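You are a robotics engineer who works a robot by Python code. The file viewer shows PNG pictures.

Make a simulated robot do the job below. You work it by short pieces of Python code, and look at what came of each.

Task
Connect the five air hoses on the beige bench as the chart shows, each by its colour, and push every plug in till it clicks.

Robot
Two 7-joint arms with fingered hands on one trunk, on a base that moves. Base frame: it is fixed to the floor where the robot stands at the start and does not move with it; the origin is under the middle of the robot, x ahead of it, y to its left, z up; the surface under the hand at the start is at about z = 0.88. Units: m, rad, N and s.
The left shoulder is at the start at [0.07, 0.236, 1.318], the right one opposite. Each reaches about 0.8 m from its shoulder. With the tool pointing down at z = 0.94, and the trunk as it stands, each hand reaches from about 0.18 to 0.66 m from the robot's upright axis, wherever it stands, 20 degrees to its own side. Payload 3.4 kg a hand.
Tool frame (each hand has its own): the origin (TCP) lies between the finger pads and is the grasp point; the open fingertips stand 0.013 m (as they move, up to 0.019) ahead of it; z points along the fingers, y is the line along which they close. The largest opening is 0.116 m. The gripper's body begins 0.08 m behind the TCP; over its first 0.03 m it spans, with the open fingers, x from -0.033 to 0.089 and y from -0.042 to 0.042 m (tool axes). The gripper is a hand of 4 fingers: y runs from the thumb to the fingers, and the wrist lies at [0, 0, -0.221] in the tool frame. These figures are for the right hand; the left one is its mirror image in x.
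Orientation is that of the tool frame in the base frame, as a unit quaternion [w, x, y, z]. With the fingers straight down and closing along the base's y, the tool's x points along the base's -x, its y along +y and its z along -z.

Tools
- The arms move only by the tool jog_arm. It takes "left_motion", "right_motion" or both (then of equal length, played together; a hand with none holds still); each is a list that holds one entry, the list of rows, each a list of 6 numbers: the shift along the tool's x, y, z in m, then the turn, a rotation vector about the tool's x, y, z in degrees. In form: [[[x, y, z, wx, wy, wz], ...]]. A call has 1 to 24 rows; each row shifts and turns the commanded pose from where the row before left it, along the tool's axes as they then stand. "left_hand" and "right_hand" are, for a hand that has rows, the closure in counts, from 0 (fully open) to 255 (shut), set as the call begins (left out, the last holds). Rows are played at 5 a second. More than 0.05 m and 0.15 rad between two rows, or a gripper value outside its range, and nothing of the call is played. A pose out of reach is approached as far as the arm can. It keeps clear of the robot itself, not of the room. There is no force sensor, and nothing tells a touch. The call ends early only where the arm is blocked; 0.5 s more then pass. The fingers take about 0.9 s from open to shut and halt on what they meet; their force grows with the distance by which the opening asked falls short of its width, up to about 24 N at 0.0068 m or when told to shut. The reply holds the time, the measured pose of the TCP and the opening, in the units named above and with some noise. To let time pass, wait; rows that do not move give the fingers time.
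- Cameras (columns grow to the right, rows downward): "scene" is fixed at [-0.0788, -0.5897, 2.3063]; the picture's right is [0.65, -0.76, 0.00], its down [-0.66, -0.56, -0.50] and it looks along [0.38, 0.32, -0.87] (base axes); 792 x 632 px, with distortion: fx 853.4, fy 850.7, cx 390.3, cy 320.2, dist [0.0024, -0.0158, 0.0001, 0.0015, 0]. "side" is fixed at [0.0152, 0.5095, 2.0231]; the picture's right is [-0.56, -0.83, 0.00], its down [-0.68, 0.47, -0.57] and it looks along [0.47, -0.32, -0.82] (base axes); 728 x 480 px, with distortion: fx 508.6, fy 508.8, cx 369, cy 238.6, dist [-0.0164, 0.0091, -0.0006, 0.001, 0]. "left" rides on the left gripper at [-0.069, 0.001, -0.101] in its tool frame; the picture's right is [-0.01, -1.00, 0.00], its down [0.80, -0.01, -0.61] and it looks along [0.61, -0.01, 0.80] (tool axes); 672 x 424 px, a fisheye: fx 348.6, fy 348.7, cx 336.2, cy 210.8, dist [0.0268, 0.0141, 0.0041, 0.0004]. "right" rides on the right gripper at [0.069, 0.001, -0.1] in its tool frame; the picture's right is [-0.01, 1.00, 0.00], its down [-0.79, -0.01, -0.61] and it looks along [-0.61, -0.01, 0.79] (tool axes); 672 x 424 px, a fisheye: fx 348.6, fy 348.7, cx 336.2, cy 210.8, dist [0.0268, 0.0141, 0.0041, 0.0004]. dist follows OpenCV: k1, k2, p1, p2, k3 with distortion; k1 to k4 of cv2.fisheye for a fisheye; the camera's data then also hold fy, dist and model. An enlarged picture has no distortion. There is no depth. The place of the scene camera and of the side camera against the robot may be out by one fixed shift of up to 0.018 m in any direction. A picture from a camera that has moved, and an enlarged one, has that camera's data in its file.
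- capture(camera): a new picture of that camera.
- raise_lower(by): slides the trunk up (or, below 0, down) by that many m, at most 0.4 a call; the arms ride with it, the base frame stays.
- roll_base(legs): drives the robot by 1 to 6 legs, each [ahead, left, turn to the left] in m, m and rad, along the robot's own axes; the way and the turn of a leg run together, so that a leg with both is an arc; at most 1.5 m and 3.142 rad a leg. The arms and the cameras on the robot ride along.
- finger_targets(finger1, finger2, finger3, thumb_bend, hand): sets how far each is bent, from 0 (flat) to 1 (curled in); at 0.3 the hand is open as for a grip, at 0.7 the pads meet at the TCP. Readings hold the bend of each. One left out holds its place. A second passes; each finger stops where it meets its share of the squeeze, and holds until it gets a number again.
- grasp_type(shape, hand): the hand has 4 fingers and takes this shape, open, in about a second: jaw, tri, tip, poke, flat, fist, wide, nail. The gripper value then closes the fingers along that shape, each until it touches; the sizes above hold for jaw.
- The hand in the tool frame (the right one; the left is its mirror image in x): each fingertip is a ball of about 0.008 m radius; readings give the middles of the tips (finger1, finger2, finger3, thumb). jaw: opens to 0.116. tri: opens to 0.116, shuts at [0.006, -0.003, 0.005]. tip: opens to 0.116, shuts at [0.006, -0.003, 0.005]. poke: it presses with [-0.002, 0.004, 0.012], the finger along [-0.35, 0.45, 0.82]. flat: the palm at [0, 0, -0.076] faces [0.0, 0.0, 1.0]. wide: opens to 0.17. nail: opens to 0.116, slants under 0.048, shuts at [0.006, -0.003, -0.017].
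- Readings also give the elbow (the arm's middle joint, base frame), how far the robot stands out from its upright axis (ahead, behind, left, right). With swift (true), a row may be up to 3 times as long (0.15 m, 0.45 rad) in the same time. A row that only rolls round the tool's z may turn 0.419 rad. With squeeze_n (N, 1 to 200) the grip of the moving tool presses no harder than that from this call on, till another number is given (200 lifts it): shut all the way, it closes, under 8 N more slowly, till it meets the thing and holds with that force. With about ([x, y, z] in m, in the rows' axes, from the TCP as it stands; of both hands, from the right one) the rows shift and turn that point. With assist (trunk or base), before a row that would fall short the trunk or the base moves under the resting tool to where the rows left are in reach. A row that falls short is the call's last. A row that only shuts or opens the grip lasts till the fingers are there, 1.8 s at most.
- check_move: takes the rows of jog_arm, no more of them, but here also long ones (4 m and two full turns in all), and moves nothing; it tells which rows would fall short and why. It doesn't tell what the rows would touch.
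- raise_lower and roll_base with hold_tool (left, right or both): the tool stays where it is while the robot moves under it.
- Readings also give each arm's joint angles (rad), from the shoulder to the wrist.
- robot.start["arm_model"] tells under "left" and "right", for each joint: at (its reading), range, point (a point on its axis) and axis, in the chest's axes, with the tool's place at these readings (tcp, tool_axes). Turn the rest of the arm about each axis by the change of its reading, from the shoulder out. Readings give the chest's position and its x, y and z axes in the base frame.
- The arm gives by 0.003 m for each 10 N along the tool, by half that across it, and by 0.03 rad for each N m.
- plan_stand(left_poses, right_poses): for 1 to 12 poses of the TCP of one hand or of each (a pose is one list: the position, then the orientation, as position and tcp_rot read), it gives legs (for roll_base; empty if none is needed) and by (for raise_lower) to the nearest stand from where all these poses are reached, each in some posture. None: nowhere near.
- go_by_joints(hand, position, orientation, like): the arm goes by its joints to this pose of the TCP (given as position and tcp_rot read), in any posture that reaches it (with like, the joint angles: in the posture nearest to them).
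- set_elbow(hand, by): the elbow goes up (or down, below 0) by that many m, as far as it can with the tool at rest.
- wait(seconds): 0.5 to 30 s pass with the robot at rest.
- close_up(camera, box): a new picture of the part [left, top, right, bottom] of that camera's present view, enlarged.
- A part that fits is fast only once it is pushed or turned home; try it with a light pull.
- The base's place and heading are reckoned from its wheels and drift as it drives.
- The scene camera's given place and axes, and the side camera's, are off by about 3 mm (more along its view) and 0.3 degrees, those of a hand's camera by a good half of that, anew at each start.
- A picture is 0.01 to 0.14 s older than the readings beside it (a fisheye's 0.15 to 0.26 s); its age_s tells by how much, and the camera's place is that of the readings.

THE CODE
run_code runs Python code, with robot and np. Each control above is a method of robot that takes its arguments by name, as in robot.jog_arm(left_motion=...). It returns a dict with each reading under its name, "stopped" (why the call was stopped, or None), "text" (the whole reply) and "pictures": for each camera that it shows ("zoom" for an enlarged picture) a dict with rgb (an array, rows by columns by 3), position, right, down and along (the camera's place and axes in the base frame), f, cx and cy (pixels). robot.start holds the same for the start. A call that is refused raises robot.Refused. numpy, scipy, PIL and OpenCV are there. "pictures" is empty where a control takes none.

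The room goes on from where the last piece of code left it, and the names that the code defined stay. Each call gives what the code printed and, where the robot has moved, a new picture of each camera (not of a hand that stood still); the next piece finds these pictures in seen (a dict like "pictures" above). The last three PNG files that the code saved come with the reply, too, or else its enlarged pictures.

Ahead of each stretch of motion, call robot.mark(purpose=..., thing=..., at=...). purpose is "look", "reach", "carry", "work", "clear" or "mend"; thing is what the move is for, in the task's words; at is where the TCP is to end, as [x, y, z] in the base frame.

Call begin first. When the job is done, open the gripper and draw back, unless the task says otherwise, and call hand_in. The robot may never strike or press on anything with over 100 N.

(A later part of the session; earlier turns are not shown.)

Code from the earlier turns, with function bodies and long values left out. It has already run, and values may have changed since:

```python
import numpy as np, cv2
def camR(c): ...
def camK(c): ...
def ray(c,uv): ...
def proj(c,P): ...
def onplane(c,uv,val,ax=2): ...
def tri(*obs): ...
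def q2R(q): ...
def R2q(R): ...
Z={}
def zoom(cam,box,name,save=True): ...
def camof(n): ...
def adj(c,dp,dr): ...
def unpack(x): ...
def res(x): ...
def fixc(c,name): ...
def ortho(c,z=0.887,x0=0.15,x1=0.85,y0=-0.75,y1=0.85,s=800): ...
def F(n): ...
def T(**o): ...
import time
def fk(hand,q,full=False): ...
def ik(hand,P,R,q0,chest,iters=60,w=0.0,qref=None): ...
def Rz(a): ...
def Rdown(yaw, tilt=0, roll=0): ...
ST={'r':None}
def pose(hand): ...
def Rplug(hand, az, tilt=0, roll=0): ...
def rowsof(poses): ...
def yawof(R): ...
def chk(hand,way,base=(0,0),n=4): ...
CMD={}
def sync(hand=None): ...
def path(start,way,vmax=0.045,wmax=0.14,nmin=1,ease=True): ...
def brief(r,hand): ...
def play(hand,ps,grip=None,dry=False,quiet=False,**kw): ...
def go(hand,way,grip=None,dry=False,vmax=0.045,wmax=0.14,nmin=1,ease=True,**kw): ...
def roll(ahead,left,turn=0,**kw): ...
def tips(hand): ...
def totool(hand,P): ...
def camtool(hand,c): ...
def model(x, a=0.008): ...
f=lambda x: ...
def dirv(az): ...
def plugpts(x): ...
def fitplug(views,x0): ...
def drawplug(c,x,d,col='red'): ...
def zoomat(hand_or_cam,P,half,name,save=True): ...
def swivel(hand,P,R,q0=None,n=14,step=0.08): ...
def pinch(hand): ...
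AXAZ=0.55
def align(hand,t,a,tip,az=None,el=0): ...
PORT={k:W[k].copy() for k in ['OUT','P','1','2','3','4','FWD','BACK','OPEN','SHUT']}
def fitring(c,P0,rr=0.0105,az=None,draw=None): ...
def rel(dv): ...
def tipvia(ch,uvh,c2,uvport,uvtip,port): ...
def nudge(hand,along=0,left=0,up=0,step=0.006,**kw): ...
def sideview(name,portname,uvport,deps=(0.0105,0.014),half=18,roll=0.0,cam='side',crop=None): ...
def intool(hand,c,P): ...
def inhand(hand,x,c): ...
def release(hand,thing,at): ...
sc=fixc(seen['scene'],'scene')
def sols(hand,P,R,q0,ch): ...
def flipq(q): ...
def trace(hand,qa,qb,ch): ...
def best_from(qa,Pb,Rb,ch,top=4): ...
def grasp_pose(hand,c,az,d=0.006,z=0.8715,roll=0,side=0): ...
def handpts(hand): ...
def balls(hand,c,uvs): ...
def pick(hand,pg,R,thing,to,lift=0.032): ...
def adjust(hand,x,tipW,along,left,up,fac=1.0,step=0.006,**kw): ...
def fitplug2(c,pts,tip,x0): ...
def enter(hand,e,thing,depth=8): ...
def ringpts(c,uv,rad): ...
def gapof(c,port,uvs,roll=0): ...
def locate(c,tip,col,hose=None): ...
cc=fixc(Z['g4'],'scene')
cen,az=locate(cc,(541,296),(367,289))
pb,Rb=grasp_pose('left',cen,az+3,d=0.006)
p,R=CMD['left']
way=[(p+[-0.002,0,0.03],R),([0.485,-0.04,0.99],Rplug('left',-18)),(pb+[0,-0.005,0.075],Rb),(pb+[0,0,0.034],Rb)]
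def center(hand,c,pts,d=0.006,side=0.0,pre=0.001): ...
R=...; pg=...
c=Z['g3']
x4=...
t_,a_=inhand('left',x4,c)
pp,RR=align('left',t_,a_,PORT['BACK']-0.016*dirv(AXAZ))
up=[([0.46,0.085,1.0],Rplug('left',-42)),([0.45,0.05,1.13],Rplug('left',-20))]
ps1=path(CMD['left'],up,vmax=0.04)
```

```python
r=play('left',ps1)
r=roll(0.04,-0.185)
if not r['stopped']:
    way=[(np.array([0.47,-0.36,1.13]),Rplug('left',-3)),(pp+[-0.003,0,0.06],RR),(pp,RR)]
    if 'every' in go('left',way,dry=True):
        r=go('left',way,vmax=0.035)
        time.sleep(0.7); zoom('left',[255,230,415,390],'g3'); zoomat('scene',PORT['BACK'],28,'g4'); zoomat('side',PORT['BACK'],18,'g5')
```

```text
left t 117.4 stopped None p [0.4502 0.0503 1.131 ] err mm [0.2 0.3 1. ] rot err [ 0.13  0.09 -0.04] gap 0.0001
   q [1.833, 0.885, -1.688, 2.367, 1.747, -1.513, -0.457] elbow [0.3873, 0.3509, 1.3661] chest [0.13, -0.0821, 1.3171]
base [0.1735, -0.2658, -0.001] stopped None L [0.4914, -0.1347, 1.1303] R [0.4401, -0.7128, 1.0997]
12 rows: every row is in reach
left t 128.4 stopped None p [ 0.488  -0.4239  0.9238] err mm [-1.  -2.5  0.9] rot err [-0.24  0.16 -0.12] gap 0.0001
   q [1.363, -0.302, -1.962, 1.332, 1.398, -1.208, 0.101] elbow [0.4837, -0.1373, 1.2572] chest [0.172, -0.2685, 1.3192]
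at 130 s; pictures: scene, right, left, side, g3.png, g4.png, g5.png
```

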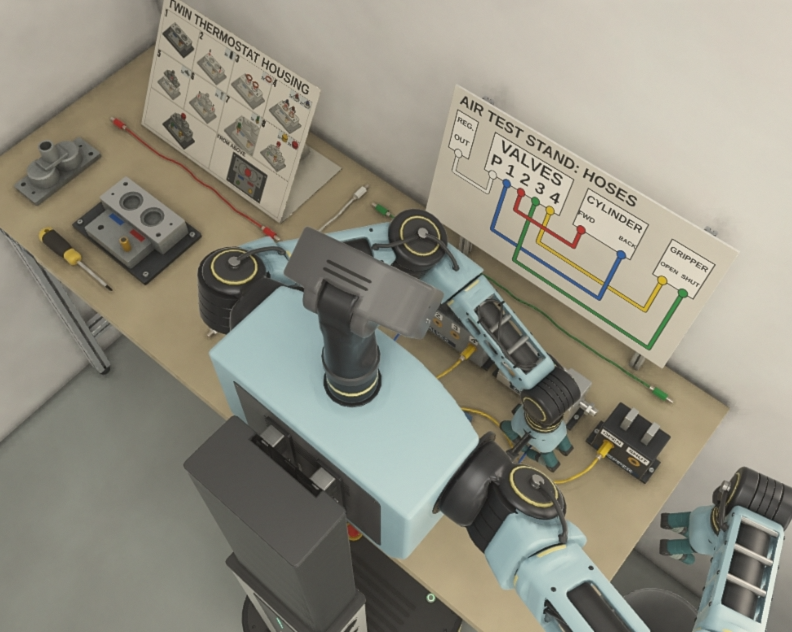

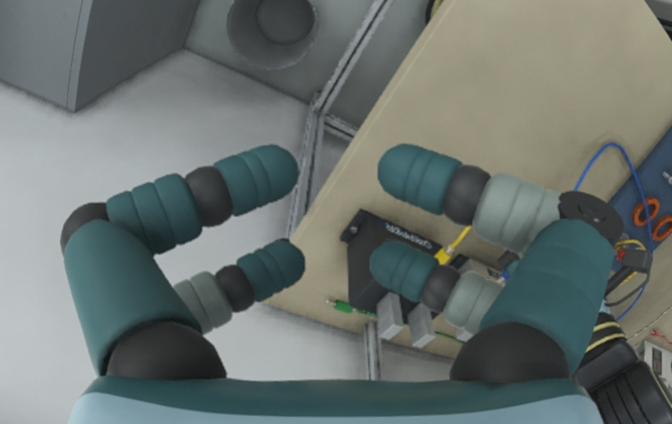

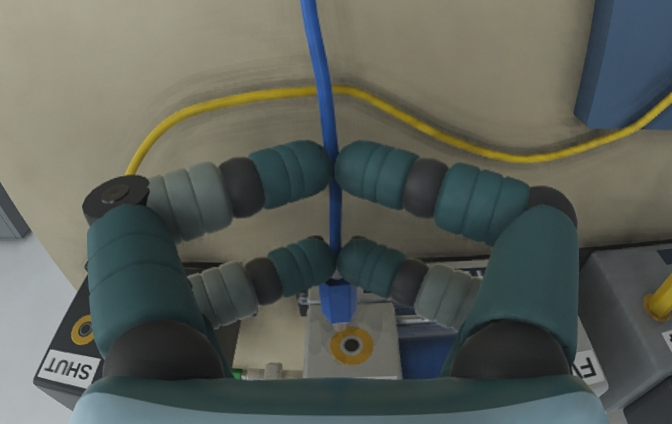

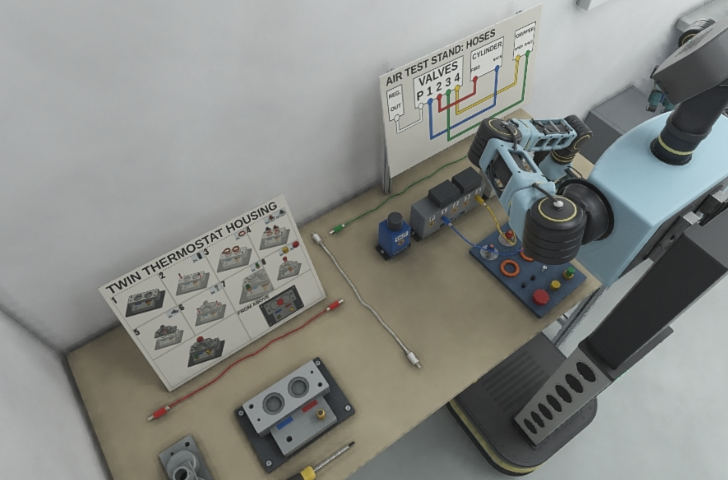

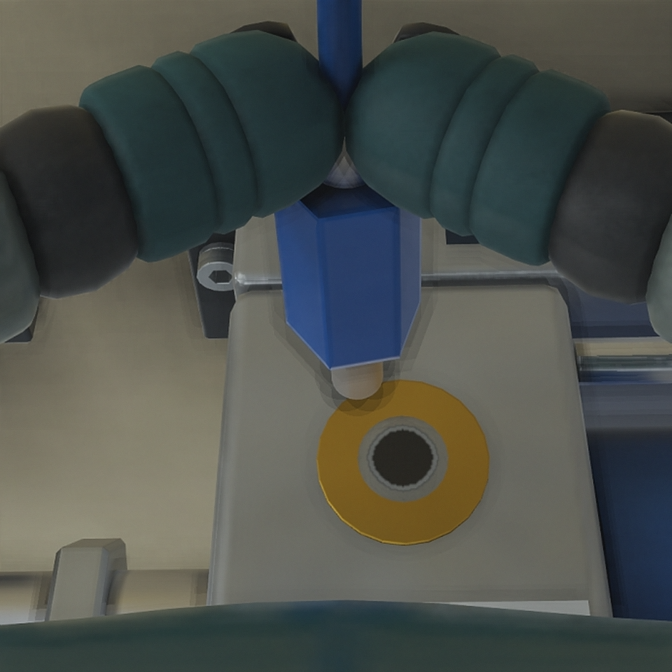

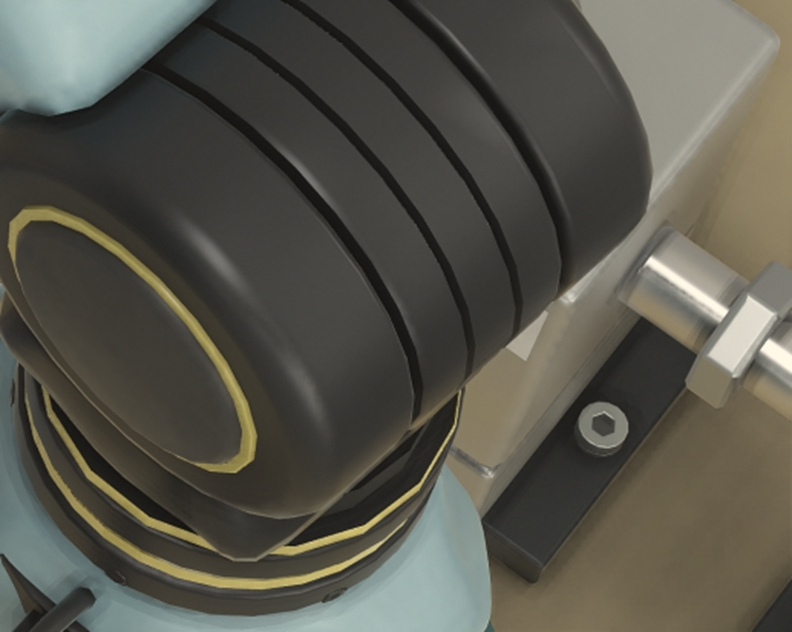

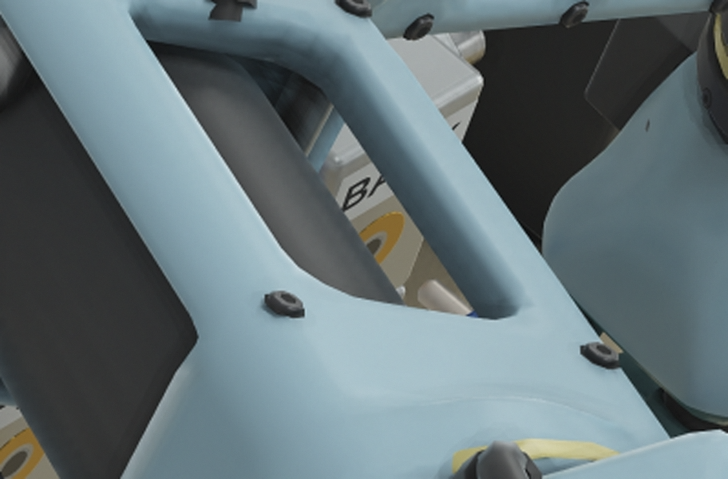

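```python
REF={'side':{'OUT':('sd1',(198,346)),'P':('sd1',(342,260)),'2':('sd1',(453,193)),'3':('sd1',(507,161)),'FWD':('sd2',(173,382)),'BACK':('sd2',(332,287)),'SHUT':('sd2',(554,155))},
     'scene':{'OUT':('sc1',(248,225)),'P':('sc9',(184,219)),'2':('sc9',(335,327)),'3':('sc9',(412,382)),'FWD':('sc2',(154,161)),'BACK':('sc2',(300,265)),'SHUT':('sc2',(527,426))}}
def portpix(cam,name,c):
    n,uv=REF[cam][name]; o,d_=ray(Z[n],uv); return proj(c,o+1.5*d_)
c=Z['g3']; port=fitring(c,onplane(c,(403,460),0.5687,0))
p_,R_=pose('left'); x0=np.r_[p_+R_@(t_-0.027*a_),0,0,-0.1]
pts={'rtl':(316,217),'rtr':(397,208),'fl':(287,322),'ftl':(331,370),'ftr':(399,357),'fr':(420,299)}
x5=fitplug([(c,pts)],x0); print('hand only',rel(plugpts(x5)['tip']-port))
uvp=portpix('side','BACK',Z['g5']); print(uvp)
tp=tipvia(c,(357,374),fixc(Z['g5'],'side'),uvp,(429,292),port)
x5=fitplug2(c,pts,tp,x5)
e=rel(tp-port); r=adjust('left',x5,tp,-e[0]-3,-e[1],-e[2],fac=0.8)
zoom('left',[255,230,415,390],'g3'); zoomat('side',PORT['BACK'],18,'g5'); zoom('right',[430,230,560,360],'g4')
```

```text
ring [ 0.5683 -0.418   0.9392] inl 111 / 112 uv [402.2027 457.7711]
plug [ 0.528  -0.4233  0.9369] ypr [ 0.4882  0.8103 -9.5871] res 1.9
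hand only [-13.3  -4.9  -2.7]
[367.1822 251.7269]
tip-port (along,left,up) mm [-14.5  -5.   -2.7] [0.0001, 0.0001]
plug [ 0.5271 -0.4233  0.9375] ypr [ 0.4712  1.0993 -9.5809] res 2.0
left t 131.2 stopped None p [ 0.5002 -0.4179  0.9264] err mm [-0.5 -1.6  1.8] rot err [-0.15  0.   -0.18] gap 0.0001
   q [1.372, -0.284, -1.96, 1.335, 1.391, -1.21, 0.087] elbow [0.4891, -0.1297, 1.2558] chest [0.1721, -0.2684, 1.3192]
at 133 s; pictures: scene, left, side, g3.png, g5.png, g4.png
```

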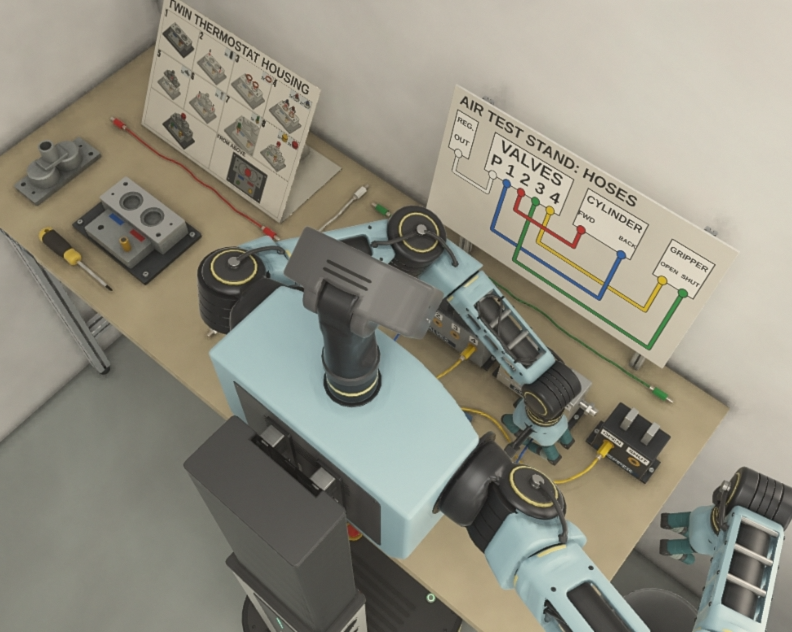

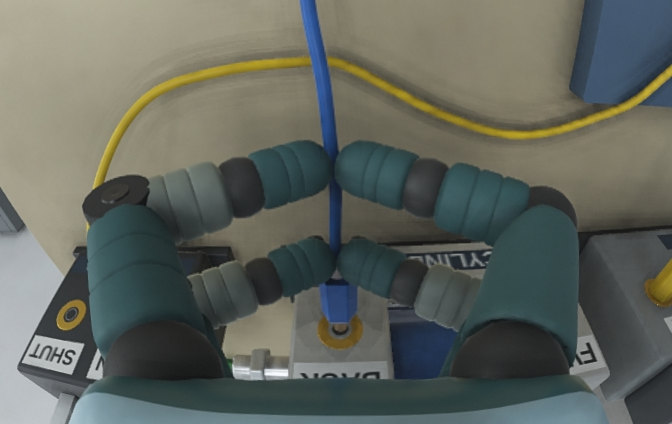

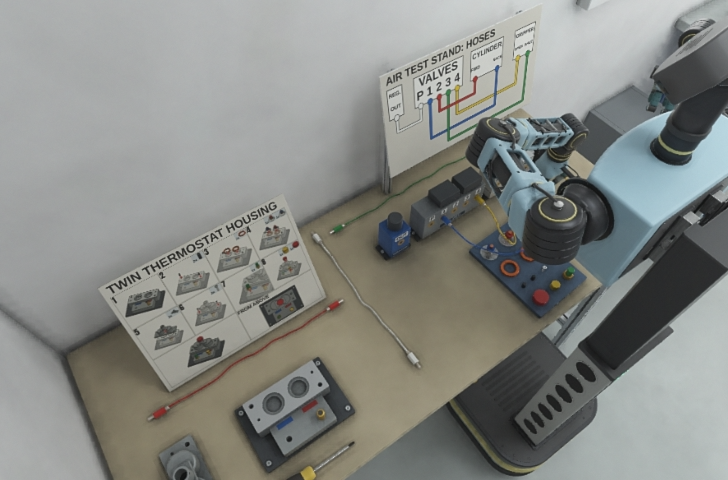

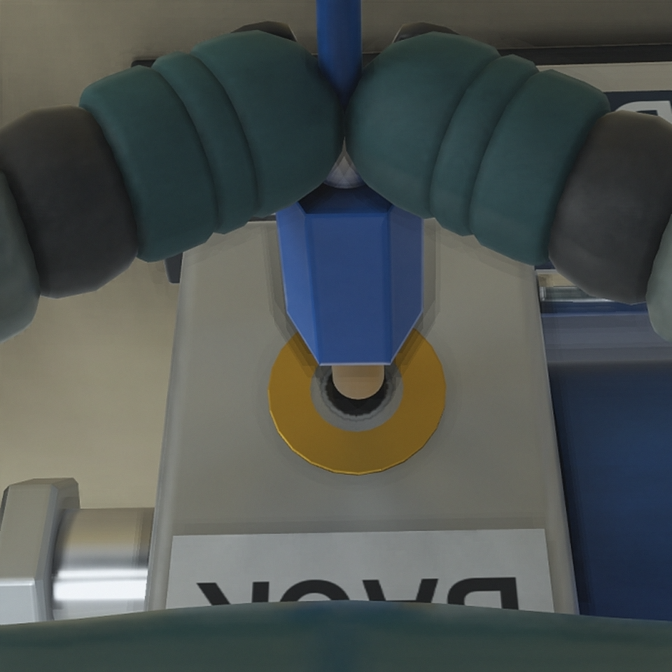

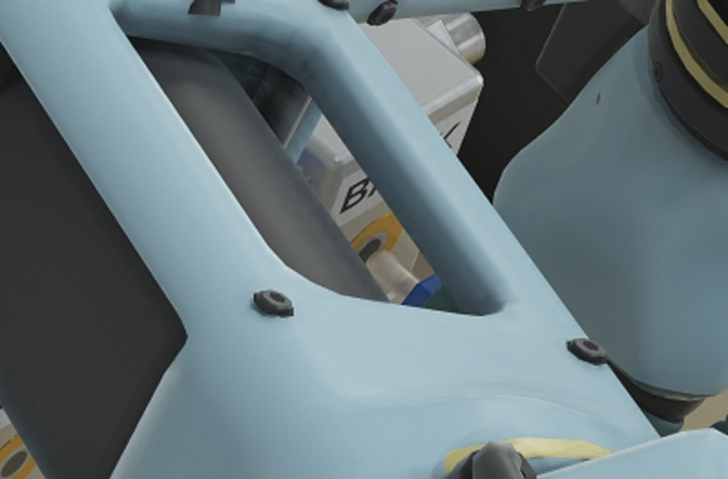

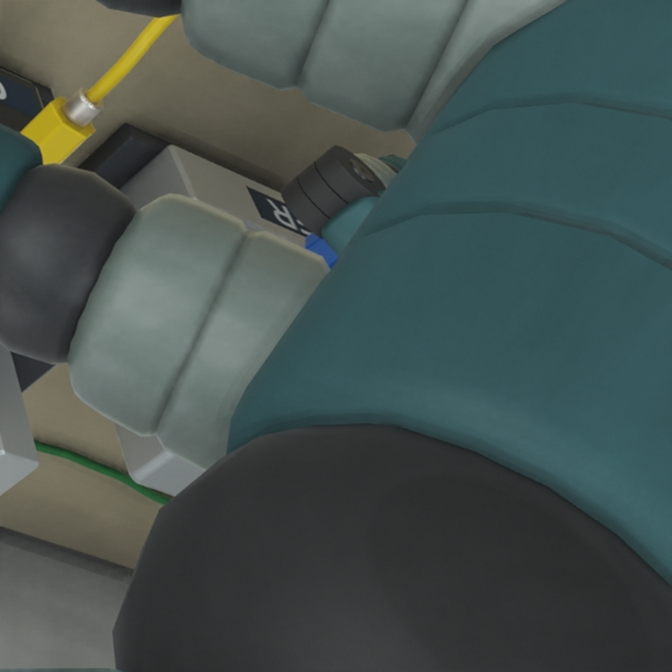

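```python
c=Z['g3']; port=fitring(c,onplane(c,(357,388),0.5683,0))
tp=tipvia(c,(358.5,373),fixc(Z['g5'],'side'),uvp,(378,261),port); e=rel(tp-port)
if np.hypot(e[1],e[2])<2.2:
    r=enter('left',e*[1,1,0.8],'push blue plug into CYLINDER BACK')
    c=zoom('left',[255,230,415,390],'g3')
```

```text
ring [ 0.5669 -0.4181  0.9403] inl 89 / 89 uv [356.0969 387.7138]
tip-port (along,left,up) mm [-3.4  0.3  0.2] [0.0001, 0.0001]
left t 134.3 stopped None p [ 0.5096 -0.4179  0.9254] err mm [-2.5 -1.4  0.9] rot err [-0.15  0.   -0.18] gap 0.0001
   q [1.368, -0.284, -1.953, 1.299, 1.4, -1.211, 0.051] elbow [0.4867, -0.1308, 1.2591] chest [0.1693, -0.2687, 1.3187]
at 134 s; pictures: scene, left, side, g3.png
```

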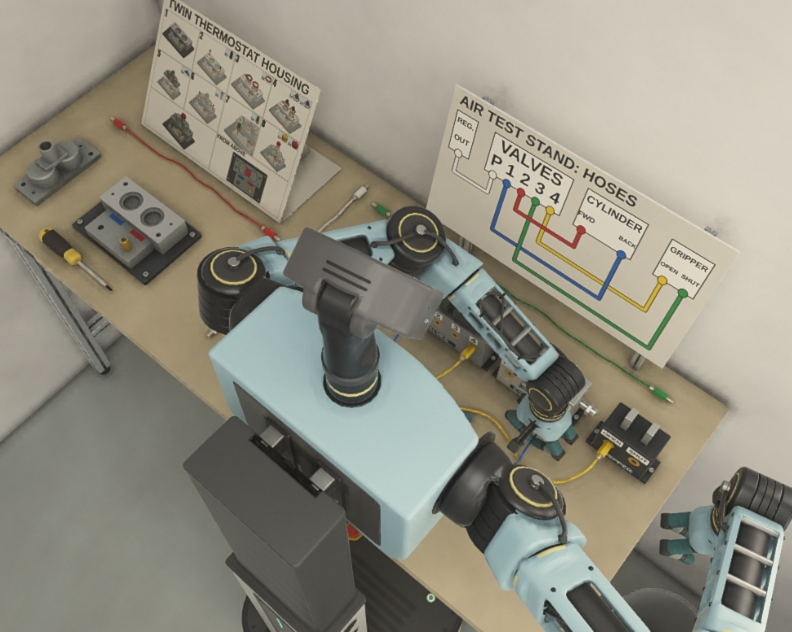

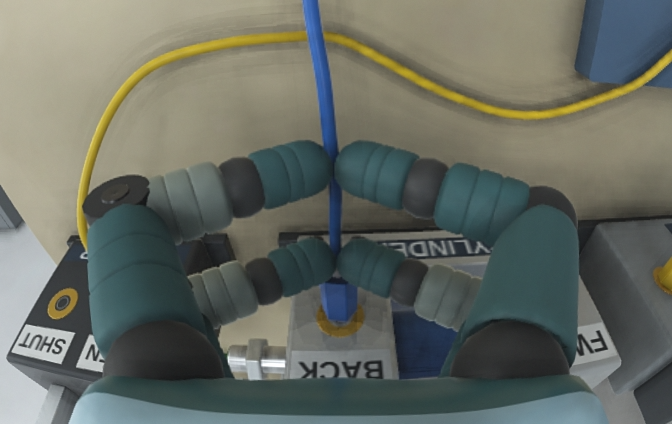

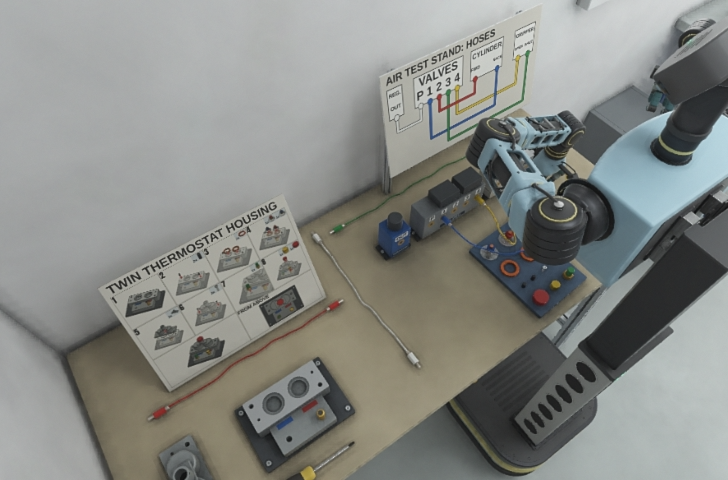

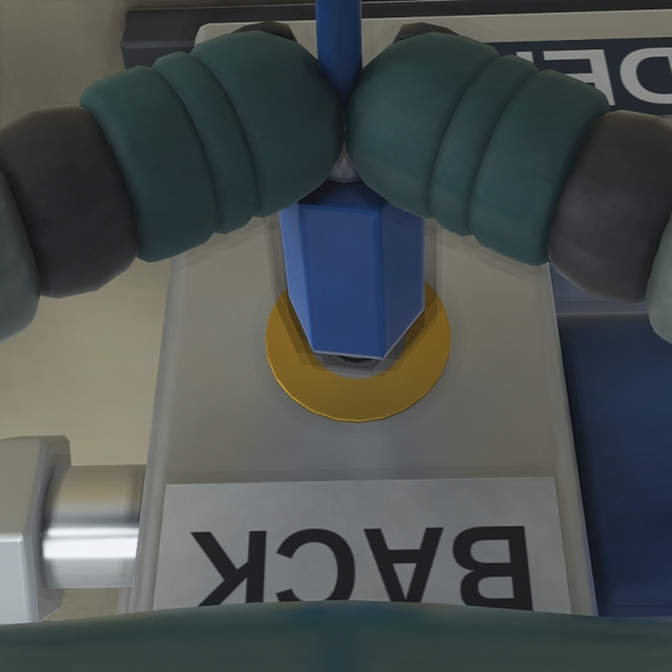

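```python
r=nudge('left',14,0,-1.2,step=0.0023,grip=255,squeeze_n=10); time.sleep(0.4)
c=zoom('left',[255,230,415,390],'g3')
```

```text
left t 136.2 stopped None p [ 0.5171 -0.4191  0.924 ] err mm [-9.  -2.7  0.7] rot err [-0.15 -0.23 -0.18] gap 0.0001
   q [1.36, -0.286, -1.948, 1.257, 1.403, -1.208, 0.01] elbow [0.4886, -0.1283, 1.2563] chest [0.1674, -0.2677, 1.3186]
   tips [[-0.0188, 0.0072, -0.0167], [0.0188, 0.0063, -0.0174], [0.0197, -0.0079, -0.0173], [-0.0189, -0.0068, -0.0175]]
at 136 s; pictures: scene, left, side, g3.png
```

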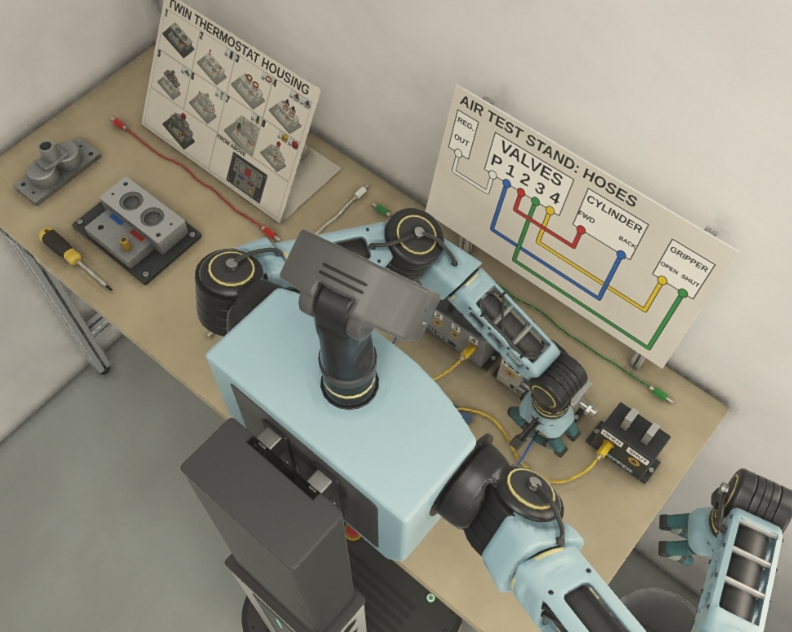

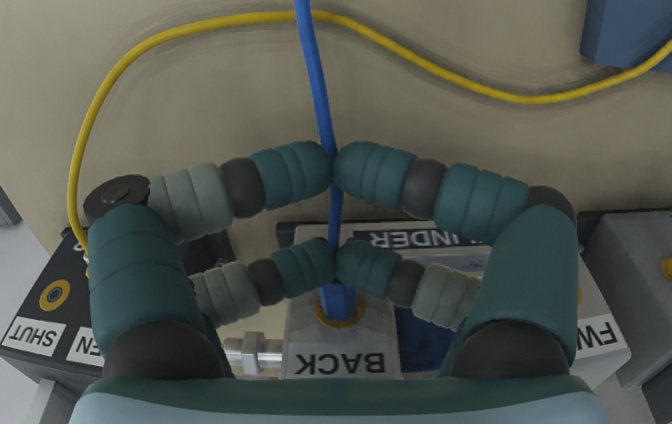

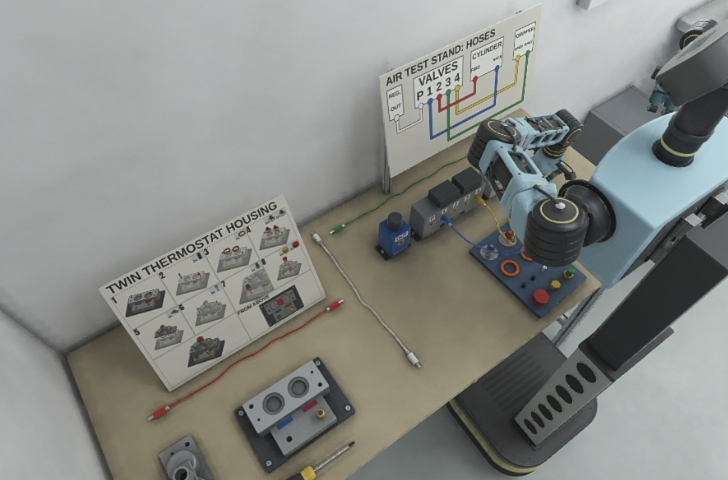

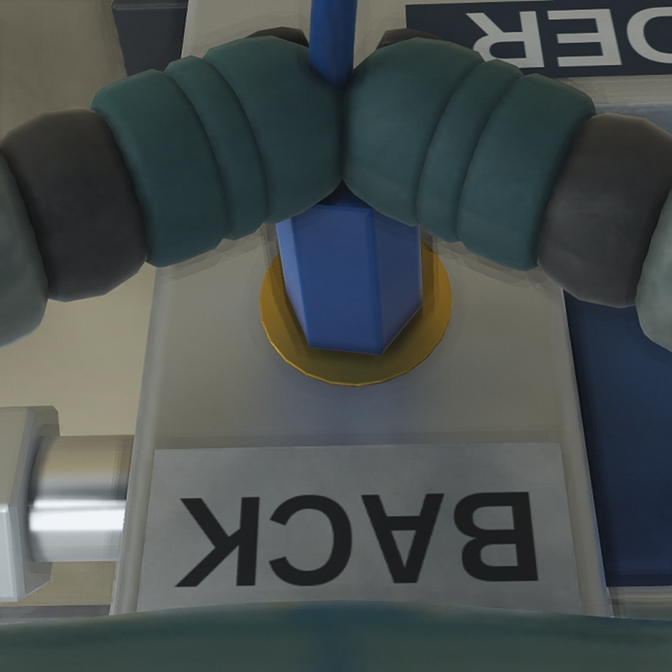

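```python
import time, inspect
robot.mark(purpose="work", thing="blue plug in BACK: light pull test", at=[0.505,-0.419,0.924])
r=nudge('left',-13,0,0,step=0.004)
time.sleep(0.6)
c=zoom('left',[255,230,415,390],'g3')
print(pose('left'), CMD['left'])
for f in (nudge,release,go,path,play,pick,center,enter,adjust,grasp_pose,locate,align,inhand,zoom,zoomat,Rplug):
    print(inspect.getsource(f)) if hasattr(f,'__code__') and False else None
```

```text
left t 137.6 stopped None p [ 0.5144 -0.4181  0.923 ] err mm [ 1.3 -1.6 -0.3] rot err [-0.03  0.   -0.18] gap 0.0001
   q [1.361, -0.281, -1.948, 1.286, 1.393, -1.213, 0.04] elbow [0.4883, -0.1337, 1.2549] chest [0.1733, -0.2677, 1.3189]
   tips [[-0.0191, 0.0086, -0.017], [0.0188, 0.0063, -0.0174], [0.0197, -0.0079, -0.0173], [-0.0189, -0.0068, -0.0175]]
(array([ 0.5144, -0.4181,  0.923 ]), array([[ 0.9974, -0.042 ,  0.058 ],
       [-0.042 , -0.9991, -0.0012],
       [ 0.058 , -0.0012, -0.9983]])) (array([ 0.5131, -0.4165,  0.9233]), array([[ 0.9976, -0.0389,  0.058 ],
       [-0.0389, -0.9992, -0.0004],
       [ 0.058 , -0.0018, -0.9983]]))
at 138 s; pictures: scene, right, left, side, g3.png
```

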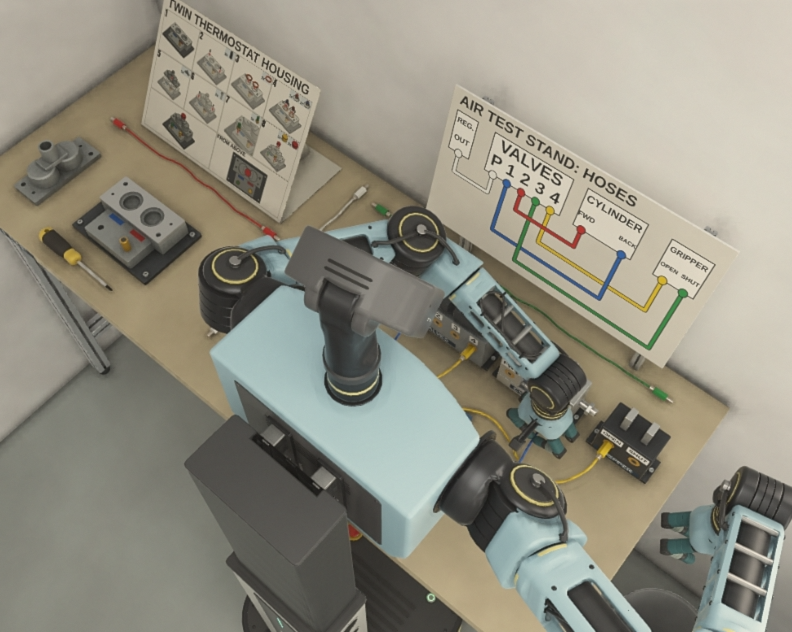

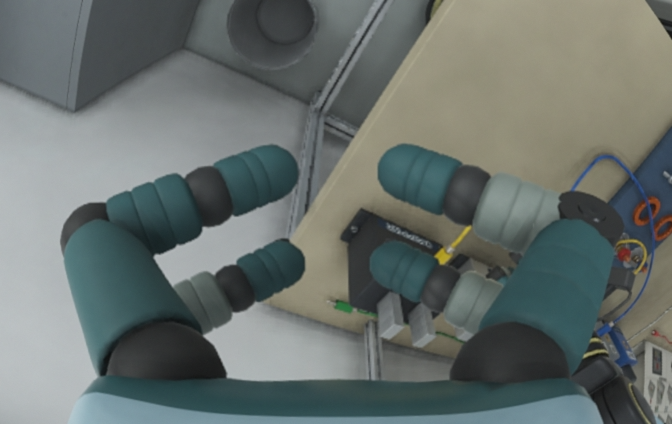

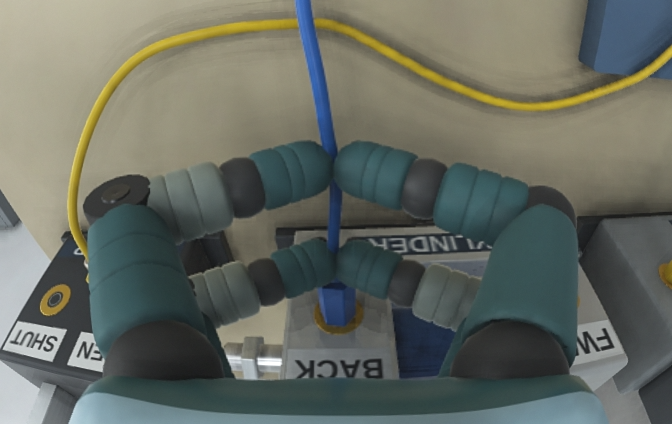

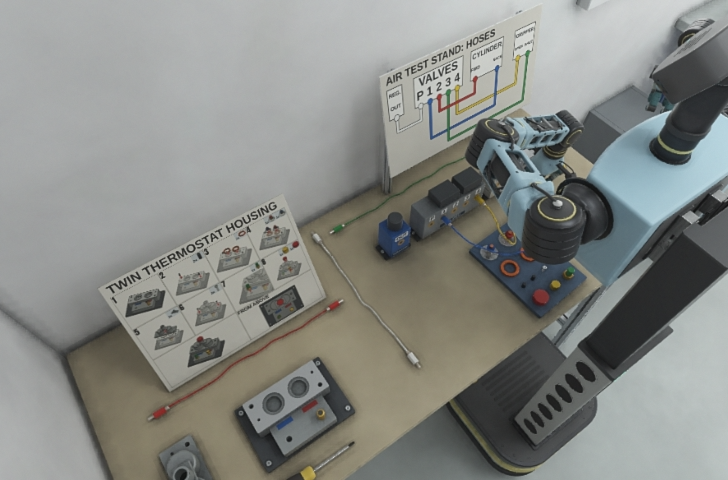

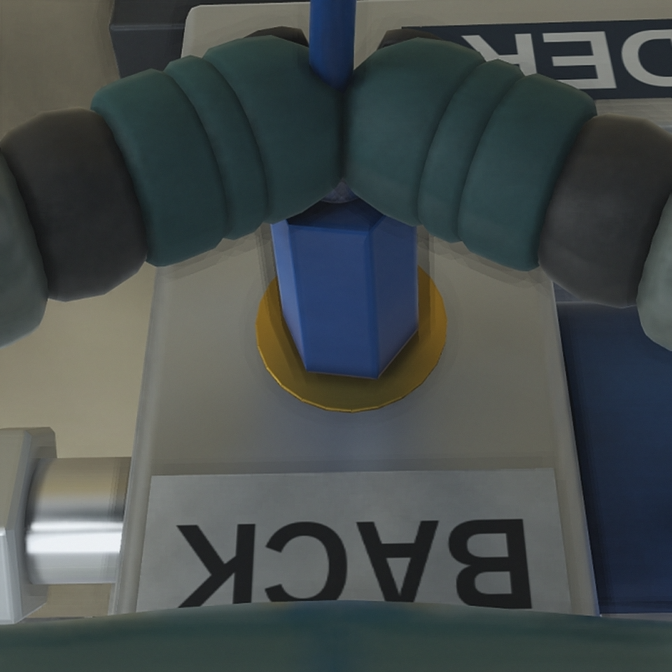

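```python
a=zoomat('side',np.array([0.545,0.28,0.89]),40,'g4')
b=zoomat('scene',np.array([0.545,0.28,0.89]),55,'g5')
```

```text
at 138 s; pictures: g4.png, g5.png
```

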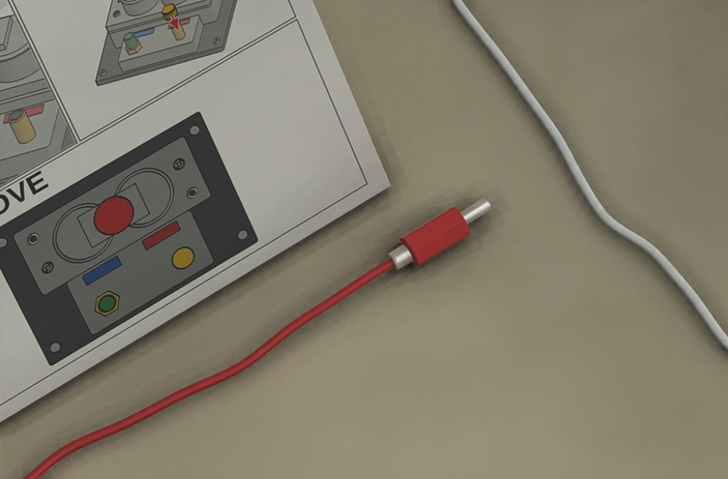

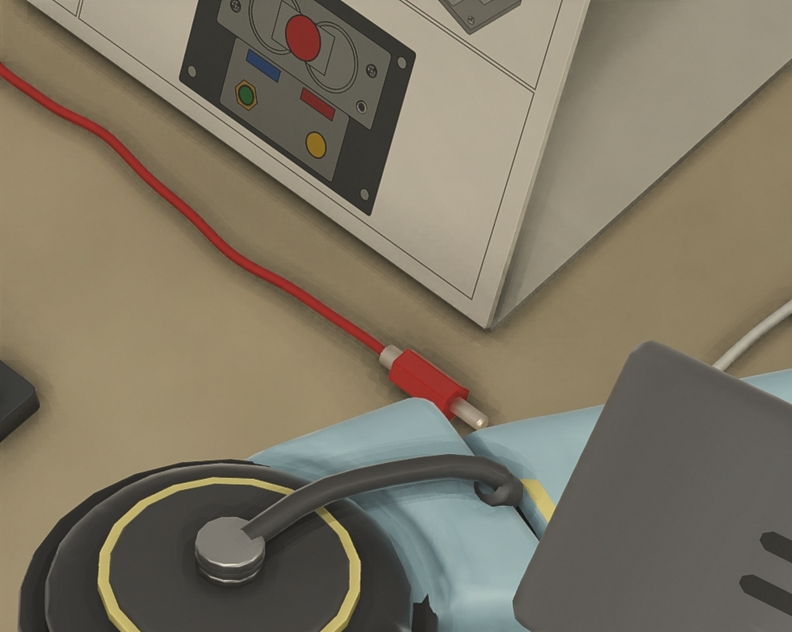

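```python
cs=fixc(Z['g4'],'side'); cc=fixc(Z['g5'],'scene')
print('corner',tri((cs,(389,187)),(cc,(488,328))))
print('tip',tri((cs,(488,204)),(cc,(483,423))))
print('collar',tri((cs,(392,262)),(cc,(383,351))))
print('edge on plane', onplane(cc,(488,328),0.882), onplane(cc,(25,0),0.882), onplane(cs,(389,187),0.882), onplane(cs,(0,421),0.882))
for uv in [(383,351),(340,322),(300,295),(240,260),(200,220),(100,131),(0,67)]:
    print(uv,onplane(cc,uv,0.883).round(4))
print(locate(cc,(483,423),(383,351)))
# finger geometry in the tool frame
import cv2
def toolpt(hand,uv,xpl):
    s=-1 if hand=='left' else 1
    if hand=='left':
        o=np.array([-0.069,0.001,-0.101]); r=np.array([-0.01,-1,0]); d=np.array([0.8,-0.01,-0.61]); a=np.array([0.61,-0.01,0.8])
    else:
        o=np.array([0.069,0.001,-0.1]); r=np.array([-0.01,1,0]); d=np.array([-0.79,-0.01,-0.61]); a=np.array([-0.61,-0.01,0.79])
    K=np.array([[348.6,0,336.2],[0,348.7,210.8],[0,0,1]]); D=np.array([0.0268,0.0141,0.0041,0.0004])
    n=cv2.fisheye.undistortPoints(np.array([[uv]],float),K,D)[0,0]
    v=a+n[0]*r+n[1]*d
    t=(xpl-o[0])/v[0]
    return (o+t*v).round(4)
print('left shut near pair'); 
for uv,x in [((312,166),-0.019),((240,187),-0.019),((115,197),-0.028),((115,197),-0.03),((85,205),-0.028),((165,365),-0.019),((550,205),-0.019),((577,220),-0.019)]: print(uv,toolpt('left',uv,x))
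print('right 21mm near pair')
for uv,x in [((272,168),0.019),((208,195),0.019),((90,225),0.019),((61,240),0.019),((405,168),0.019),((465,195),0.019),((585,205),0.029),((612,225),0.019),((510,365),0.019)]: print(uv,toolpt('right',uv,x))
print(tips('right'))
```

```text
corner (array([0.5655, 0.2577, 0.883 ]), [0.0005, 0.0005])
tip (array([0.5333, 0.2285, 0.8862]), [0.0003, 0.0003])
collar (array([0.5322, 0.2763, 0.888 ]), [0.0, 0.0])
edge on plane [0.5665 0.2585 0.882 ] [0.563  0.4954 0.882 ] [0.5654 0.2575 0.882 ] [0.5643 0.4427 0.882 ]
(383, 351) [0.5344 0.2794 0.883 ]
(340, 322) [0.5335 0.3001 0.883 ]
(300, 295) [0.5326 0.3196 0.883 ]
(240, 260) [0.5297 0.3472 0.883 ]
(200, 220) [0.5329 0.3712 0.883 ]
(100, 131) [0.5377 0.4285 0.883 ]
(0, 67) [0.5345 0.4784 0.883 ]
centre [0.5333 0.2563 0.886 ] az -89.3 len 0.0489
(array([0.5333, 0.2563, 0.886 ]), np.float64(-89.25559407099628))
left shut near pair
(312, 166) [-0.019   0.007  -0.0144]
(240, 187) [-0.019   0.0256 -0.0253]
(115, 197) [-0.028   0.0514 -0.0426]
(115, 197) [-0.03    0.049  -0.0455]
(85, 205) [-0.028   0.0586 -0.0458]
(165, 365) [-0.019   0.0279 -0.0771]
(550, 205) [-0.019  -0.0588 -0.032 ]
(577, 220) [-0.019  -0.0644 -0.0387]
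right 21mm near pair
(272, 168) [ 0.019  -0.0182 -0.015 ]
(208, 195) [ 0.019  -0.0336 -0.028 ]
(90, 225) [ 0.019  -0.065  -0.0405]
(61, 240) [ 0.019  -0.0714 -0.0467]
(405, 168) [ 0.019   0.0197 -0.0156]
(465, 195) [ 0.019   0.0336 -0.029 ]
(585, 205) [ 0.029   0.0564 -0.0468]
(612, 225) [ 0.019   0.0744 -0.0424]
(510, 365) [ 0.019   0.0285 -0.0766]
[[ 0.4153 -0.7076  1.1166]
 [ 0.4476 -0.6885  1.1167]
 [ 0.4665 -0.7213  1.1164]
 [ 0.4342 -0.7399  1.1162]]
at 138 s; pictures: none, as the robot has not moved
```

```python
p0,R0=pose('left')
Rr=Rplug('left',-89.3)
ph=np.array([0.518,0.2785,0.940])
wayA=[(p0+[0,0,0.03],R0),(np.array([0.515,-0.37,1.02]),Rplug('left',-3)),(np.array([0.52,-0.05,1.05]),Rplug('left',-45)),(np.array([0.512,0.23,1.02]),Rplug('left',-85)),(ph+[-0.003,0,0.035],Rr),(ph,Rr)]
print(go('left',wayA,grip=145,dry=True))
print(Rr)
```

```text
20 rows: left hand would fall short: row 18, 19 (row 18: joint 7 at its end (1 is at the shoulder); short by 0.012 m and 0.017 rad; another posture of the arm reaches the last pose; with assist the robot looks for a place from which the rows are in reach)
left hand would fall short: row 18, 19 (row 18: joint 7 at its end (1 is at the shoulder); short by 0.012 m and 0.017 rad; another posture of the arm reaches the last pose; with assist the robot looks for a place from which the rows are in reach)
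left fingertips at the last pose, as now bent (base frame): [[0.508, 0.296, 0.957], [0.511, 0.258, 0.957], [0.524, 0.258, 0.957], [0.524, 0.296, 0.957]]
[[ 0.0122 -0.9999  0.    ]
 [-0.9999 -0.0122  0.    ]
 [ 0.      0.     -1.    ]]
at 138 s; pictures: scene, side
```

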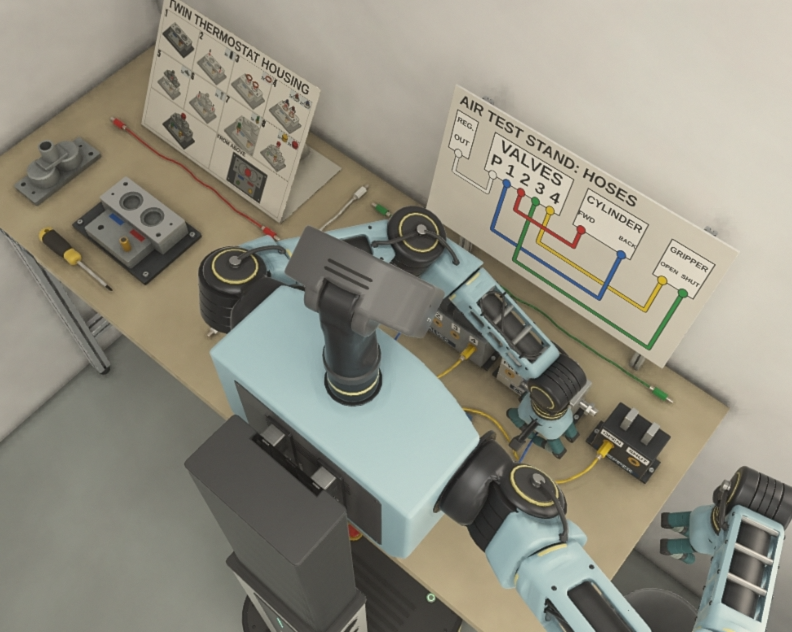

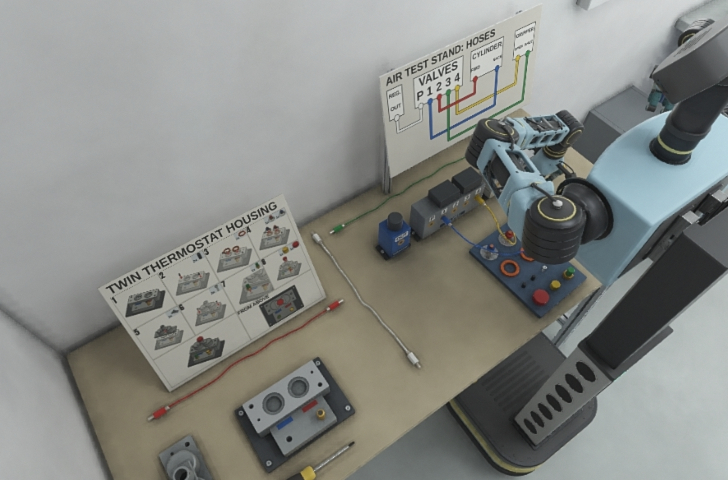

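```python
print([ (j['range']) for j in robot.start['arm_model']['left']['joints']] if 'joints' in robot.start['arm_model']['left'] else robot.start['arm_model']['left'])
r=ST['r']; print([k for k in r.keys()])
res=swivel('left',np.array([0.495,0.295,0.871]),Rr)
print(res)
```

```text
{'at': [1.80781, 0.80826, -1.31301, 1.45107, -1.4481, 2.01184, -0.87842], 'range': [[-1.15192, 2.96706], [-0.40143, 2.56563], [-2.56563, 2.56563], [0.03491, 2.51327], [-2.86234, 2.86234], [-2.00713, 2.00713], [-7, 7]], 'point': [[0.0658, 0.1687, 0.0004], [0.0658, 0.2356, 0.0004], [0.1208, 0.295, 0.0139], [0.267, 0.4142, 0.0572], [0.3514, 0.3811, 0.1023], [0.4947, 0.262, 0.1911], [0.495, 0.262, 0.1361]], 'axis': [[0.0, -1.0, -0.0003], [-0.2379, -0.0003, 0.9713], [-0.6709, -0.7231, -0.1645], [0.4091, -0.1758, -0.8954], [-0.6942, 0.577, -0.4304], [0.6379, 0.7701, 0.0035], [-0.0052, -0.0002, 1.0]], 'slides': [False, False, False, False, False, False, False], 'tcp': [0.4958, 0.262, -0.0303], 'tool_axes': [[-1.0, -0.0005, -0.0052], [-0.0005, 1.0, 0.0002], [0.0052, 0.0002, -1.0]]}
['stopped', 'text', 'clock', 'left_position', 'left_tcp_rot', 'left_finger_gap', 'left_shape', 'left_bend', 'left_fingertips', 'left_joint angles', 'left_elbow', 'right_position', 'right_tcp_rot', 'right_finger_gap', 'right_shape', 'right_bend', 'right_fingertips', 'right_joint angles', 'right_elbow', "left joints allow a turn about the tool's z of", 'trunk travel left (down, up)', 'robot x, y, heading', 'stands out', 'chest position', 'chest axes', 'pictures']
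[(array([ 0.241 ,  1.5072, -0.9335,  1.4315,  1.6095, -0.8783, -3.2455]), np.float64(1.0217836819592001e-06), array([0.2655, 0.2394, 1.2853])), (array([ 0.3496,  1.5116, -1.0503,  1.4314,  1.6188, -0.8711, -3.2459]), np.float64(6.537218563124286e-07), array([0.2668, 0.2395, 1.2867])), (array([ 0.4589,  1.5147, -1.1667,  1.4314,  1.627 , -0.8648, -3.2463]), np.float64(4.2691996343209494e-07), array([0.2679, 0.2395, 1.288 ])), (array([ 0.5684,  1.5169, -1.2828,  1.4314,  1.6346, -0.859 , -3.2468]), np.float64(2.834978053091605e-07), array([0.2689, 0.2395, 1.2892])), (array([ 0.6783,  1.5182, -1.3988,  1.4314,  1.6417, -0.8536, -3.2473]), np.float64(2.013757262021678e-07), array([0.2698, 0.2395, 1.2903])), (array([ 0.7883,  1.5189, -1.5147,  1.4314,  1.6486, -0.8484, -3.2478]), np.float64(1.8539678585704894e-07), array([0.2707, 0.2395, 1.2913])), (array([ 0.8983,  1.5189, -1.6306,  1.4314,  1.6555, -0.8433, -3.2483]), np.float64(2.392402025642965e-07), array([0.2717, 0.2395, 1.2924])), (array([ 1.0082,  1.5182, -1.7465,  1.4314,  1.6624, -0.8381, -3.2489]), np.float64(3.5198620015325293e-07), array([0.2726, 0.2395, 1.2934])), (array([ 1.1181,  1.5168, -1.8625,  1.4314,  1.6697, -0.8327, -3.2496]), np.float64(5.313604945575209e-07), array([0.2736, 0.2395, 1.2945])), (array([ 1.2276,  1.5147, -1.9786,  1.4314,  1.6775, -0.8269, -3.2504]), np.float64(8.154107329784772e-07), array([0.2746, 0.2395, 1.2956])), (array([ 1.3368,  1.5115, -2.095 ,  1.4315,  1.6861, -0.8206, -3.2514]), np.float64(1.2865816921691834e-06), array([0.2758, 0.2394, 1.2968])), (array([ 1.4454,  1.5072, -2.2118,  1.4315,  1.696 , -0.8134, -3.2526]), np.float64(2.1179468318931164e-06), array([0.2771, 0.2394, 1.2982])), (array([ 1.5531,  1.5012, -2.3291,  1.4315,  1.7076, -0.8051, -3.2541]), np.float64(3.7267459505608166e-06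), array([0.2787, 0.2393, 1.2999])), (array([ 1.6593,  1.4929, -2.447 ,  1.4316,  1.722 , -0.7948, -3.2561]), np.float64(8.641219861397862e-06), array([0.2806, 0.2391, 1.3018])), (array([ 1.763 ,  1.4814, -2.5656,  1.4321,  1.7398, -0.7817, -3.2584]), np.float64(0.00010091372033220238), array([0.2831, 0.2389, 1.3043])), (array([ 1.763 ,  1.4814, -2.5656,  1.4321,  1.7398, -0.7817, -3.2584]), np.float64(0.00010042544811639801), array([0.2831, 0.2389, 1.3043])), (array([ 1.763 ,  1.4814, -2.5656,  1.4321,  1.7398, -0.7817, -3.2584]), np.float64(0.00010042544719342959), array([0.2831, 0.2389, 1.3043])), (array([ 1.763 ,  1.4814, -2.5656,  1.4321,  1.7398, -0.7817, -3.2584]), np.float64(0.00010042544719157975), array([0.2831, 0.2389, 1.3043])), (array([ 1.763 ,  1.4814, -2.5656,  1.4321,  1.7398, -0.7817, -3.2584]), np.float64(0.00010042544719132759), array([0.2831, 0.2389, 1.3043])), (array([ 1.763 ,  1.4814, -2.5656,  1.4321,  1.7398, -0.7817, -3.2584]), np.float64(0.00010042544719158112), array([0.2831, 0.2389, 1.3043])), (array([ 1.763 ,  1.4814, -2.5656,  1.4321,  1.7398, -0.7817, -3.2584]), np.float64(0.00010042544719166491), array([0.2831, 0.2389, 1.3043])), (array([ 1.763 ,  1.4814, -2.5656,  1.4321,  1.7398, -0.7817, -3.2584]), np.float64(0.00010042544719177921), array([0.2831, 0.2389, 1.3043])), (array([ 1.763 ,  1.4814, -2.5656,  1.4321,  1.7398, -0.7817, -3.2584]), np.float64(0.00010042544719148788), array([0.2831, 0.2389, 1.3043])), (array([ 1.763 ,  1.4814, -2.5656,  1.4321,  1.7398, -0.7817, -3.2584]), np.float64(0.00010042544719134465), array([0.2831, 0.2389, 1.3043])), (array([ 1.763 ,  1.4814, -2.5656,  1.4321,  1.7398, -0.7817, -3.2584]), np.float64(0.00010042544719158666), array([0.2831, 0.2389, 1.3043])), (array([ 1.763 ,  1.4814, -2.5656,  1.4321,  1.7398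, -0.7817, -3.2584]), np.float64(0.0001004254471913253), array([0.2831, 0.2389, 1.3043])), (array([ 1.763 ,  1.4814, -2.5656,  1.4321,  1.7398, -0.7817, -3.2584]), np.float64(0.00010042544719145164), array([0.2831, 0.2389, 1.3043])), (array([ 1.763 ,  1.4814, -2.5656,  1.4321,  1.7398, -0.7817, -3.2584]), np.float64(0.00010042531506406825), array([0.2831, 0.2389, 1.3043])), (array([ 1.7634,  1.4817, -2.5656,  1.4323,  1.7397, -0.7819, -3.2585]), np.float64(0.00014639992120826887), array([0.283 , 0.2389, 1.3043]))]
at 138 s; pictures: none, as the robot has not moved
```

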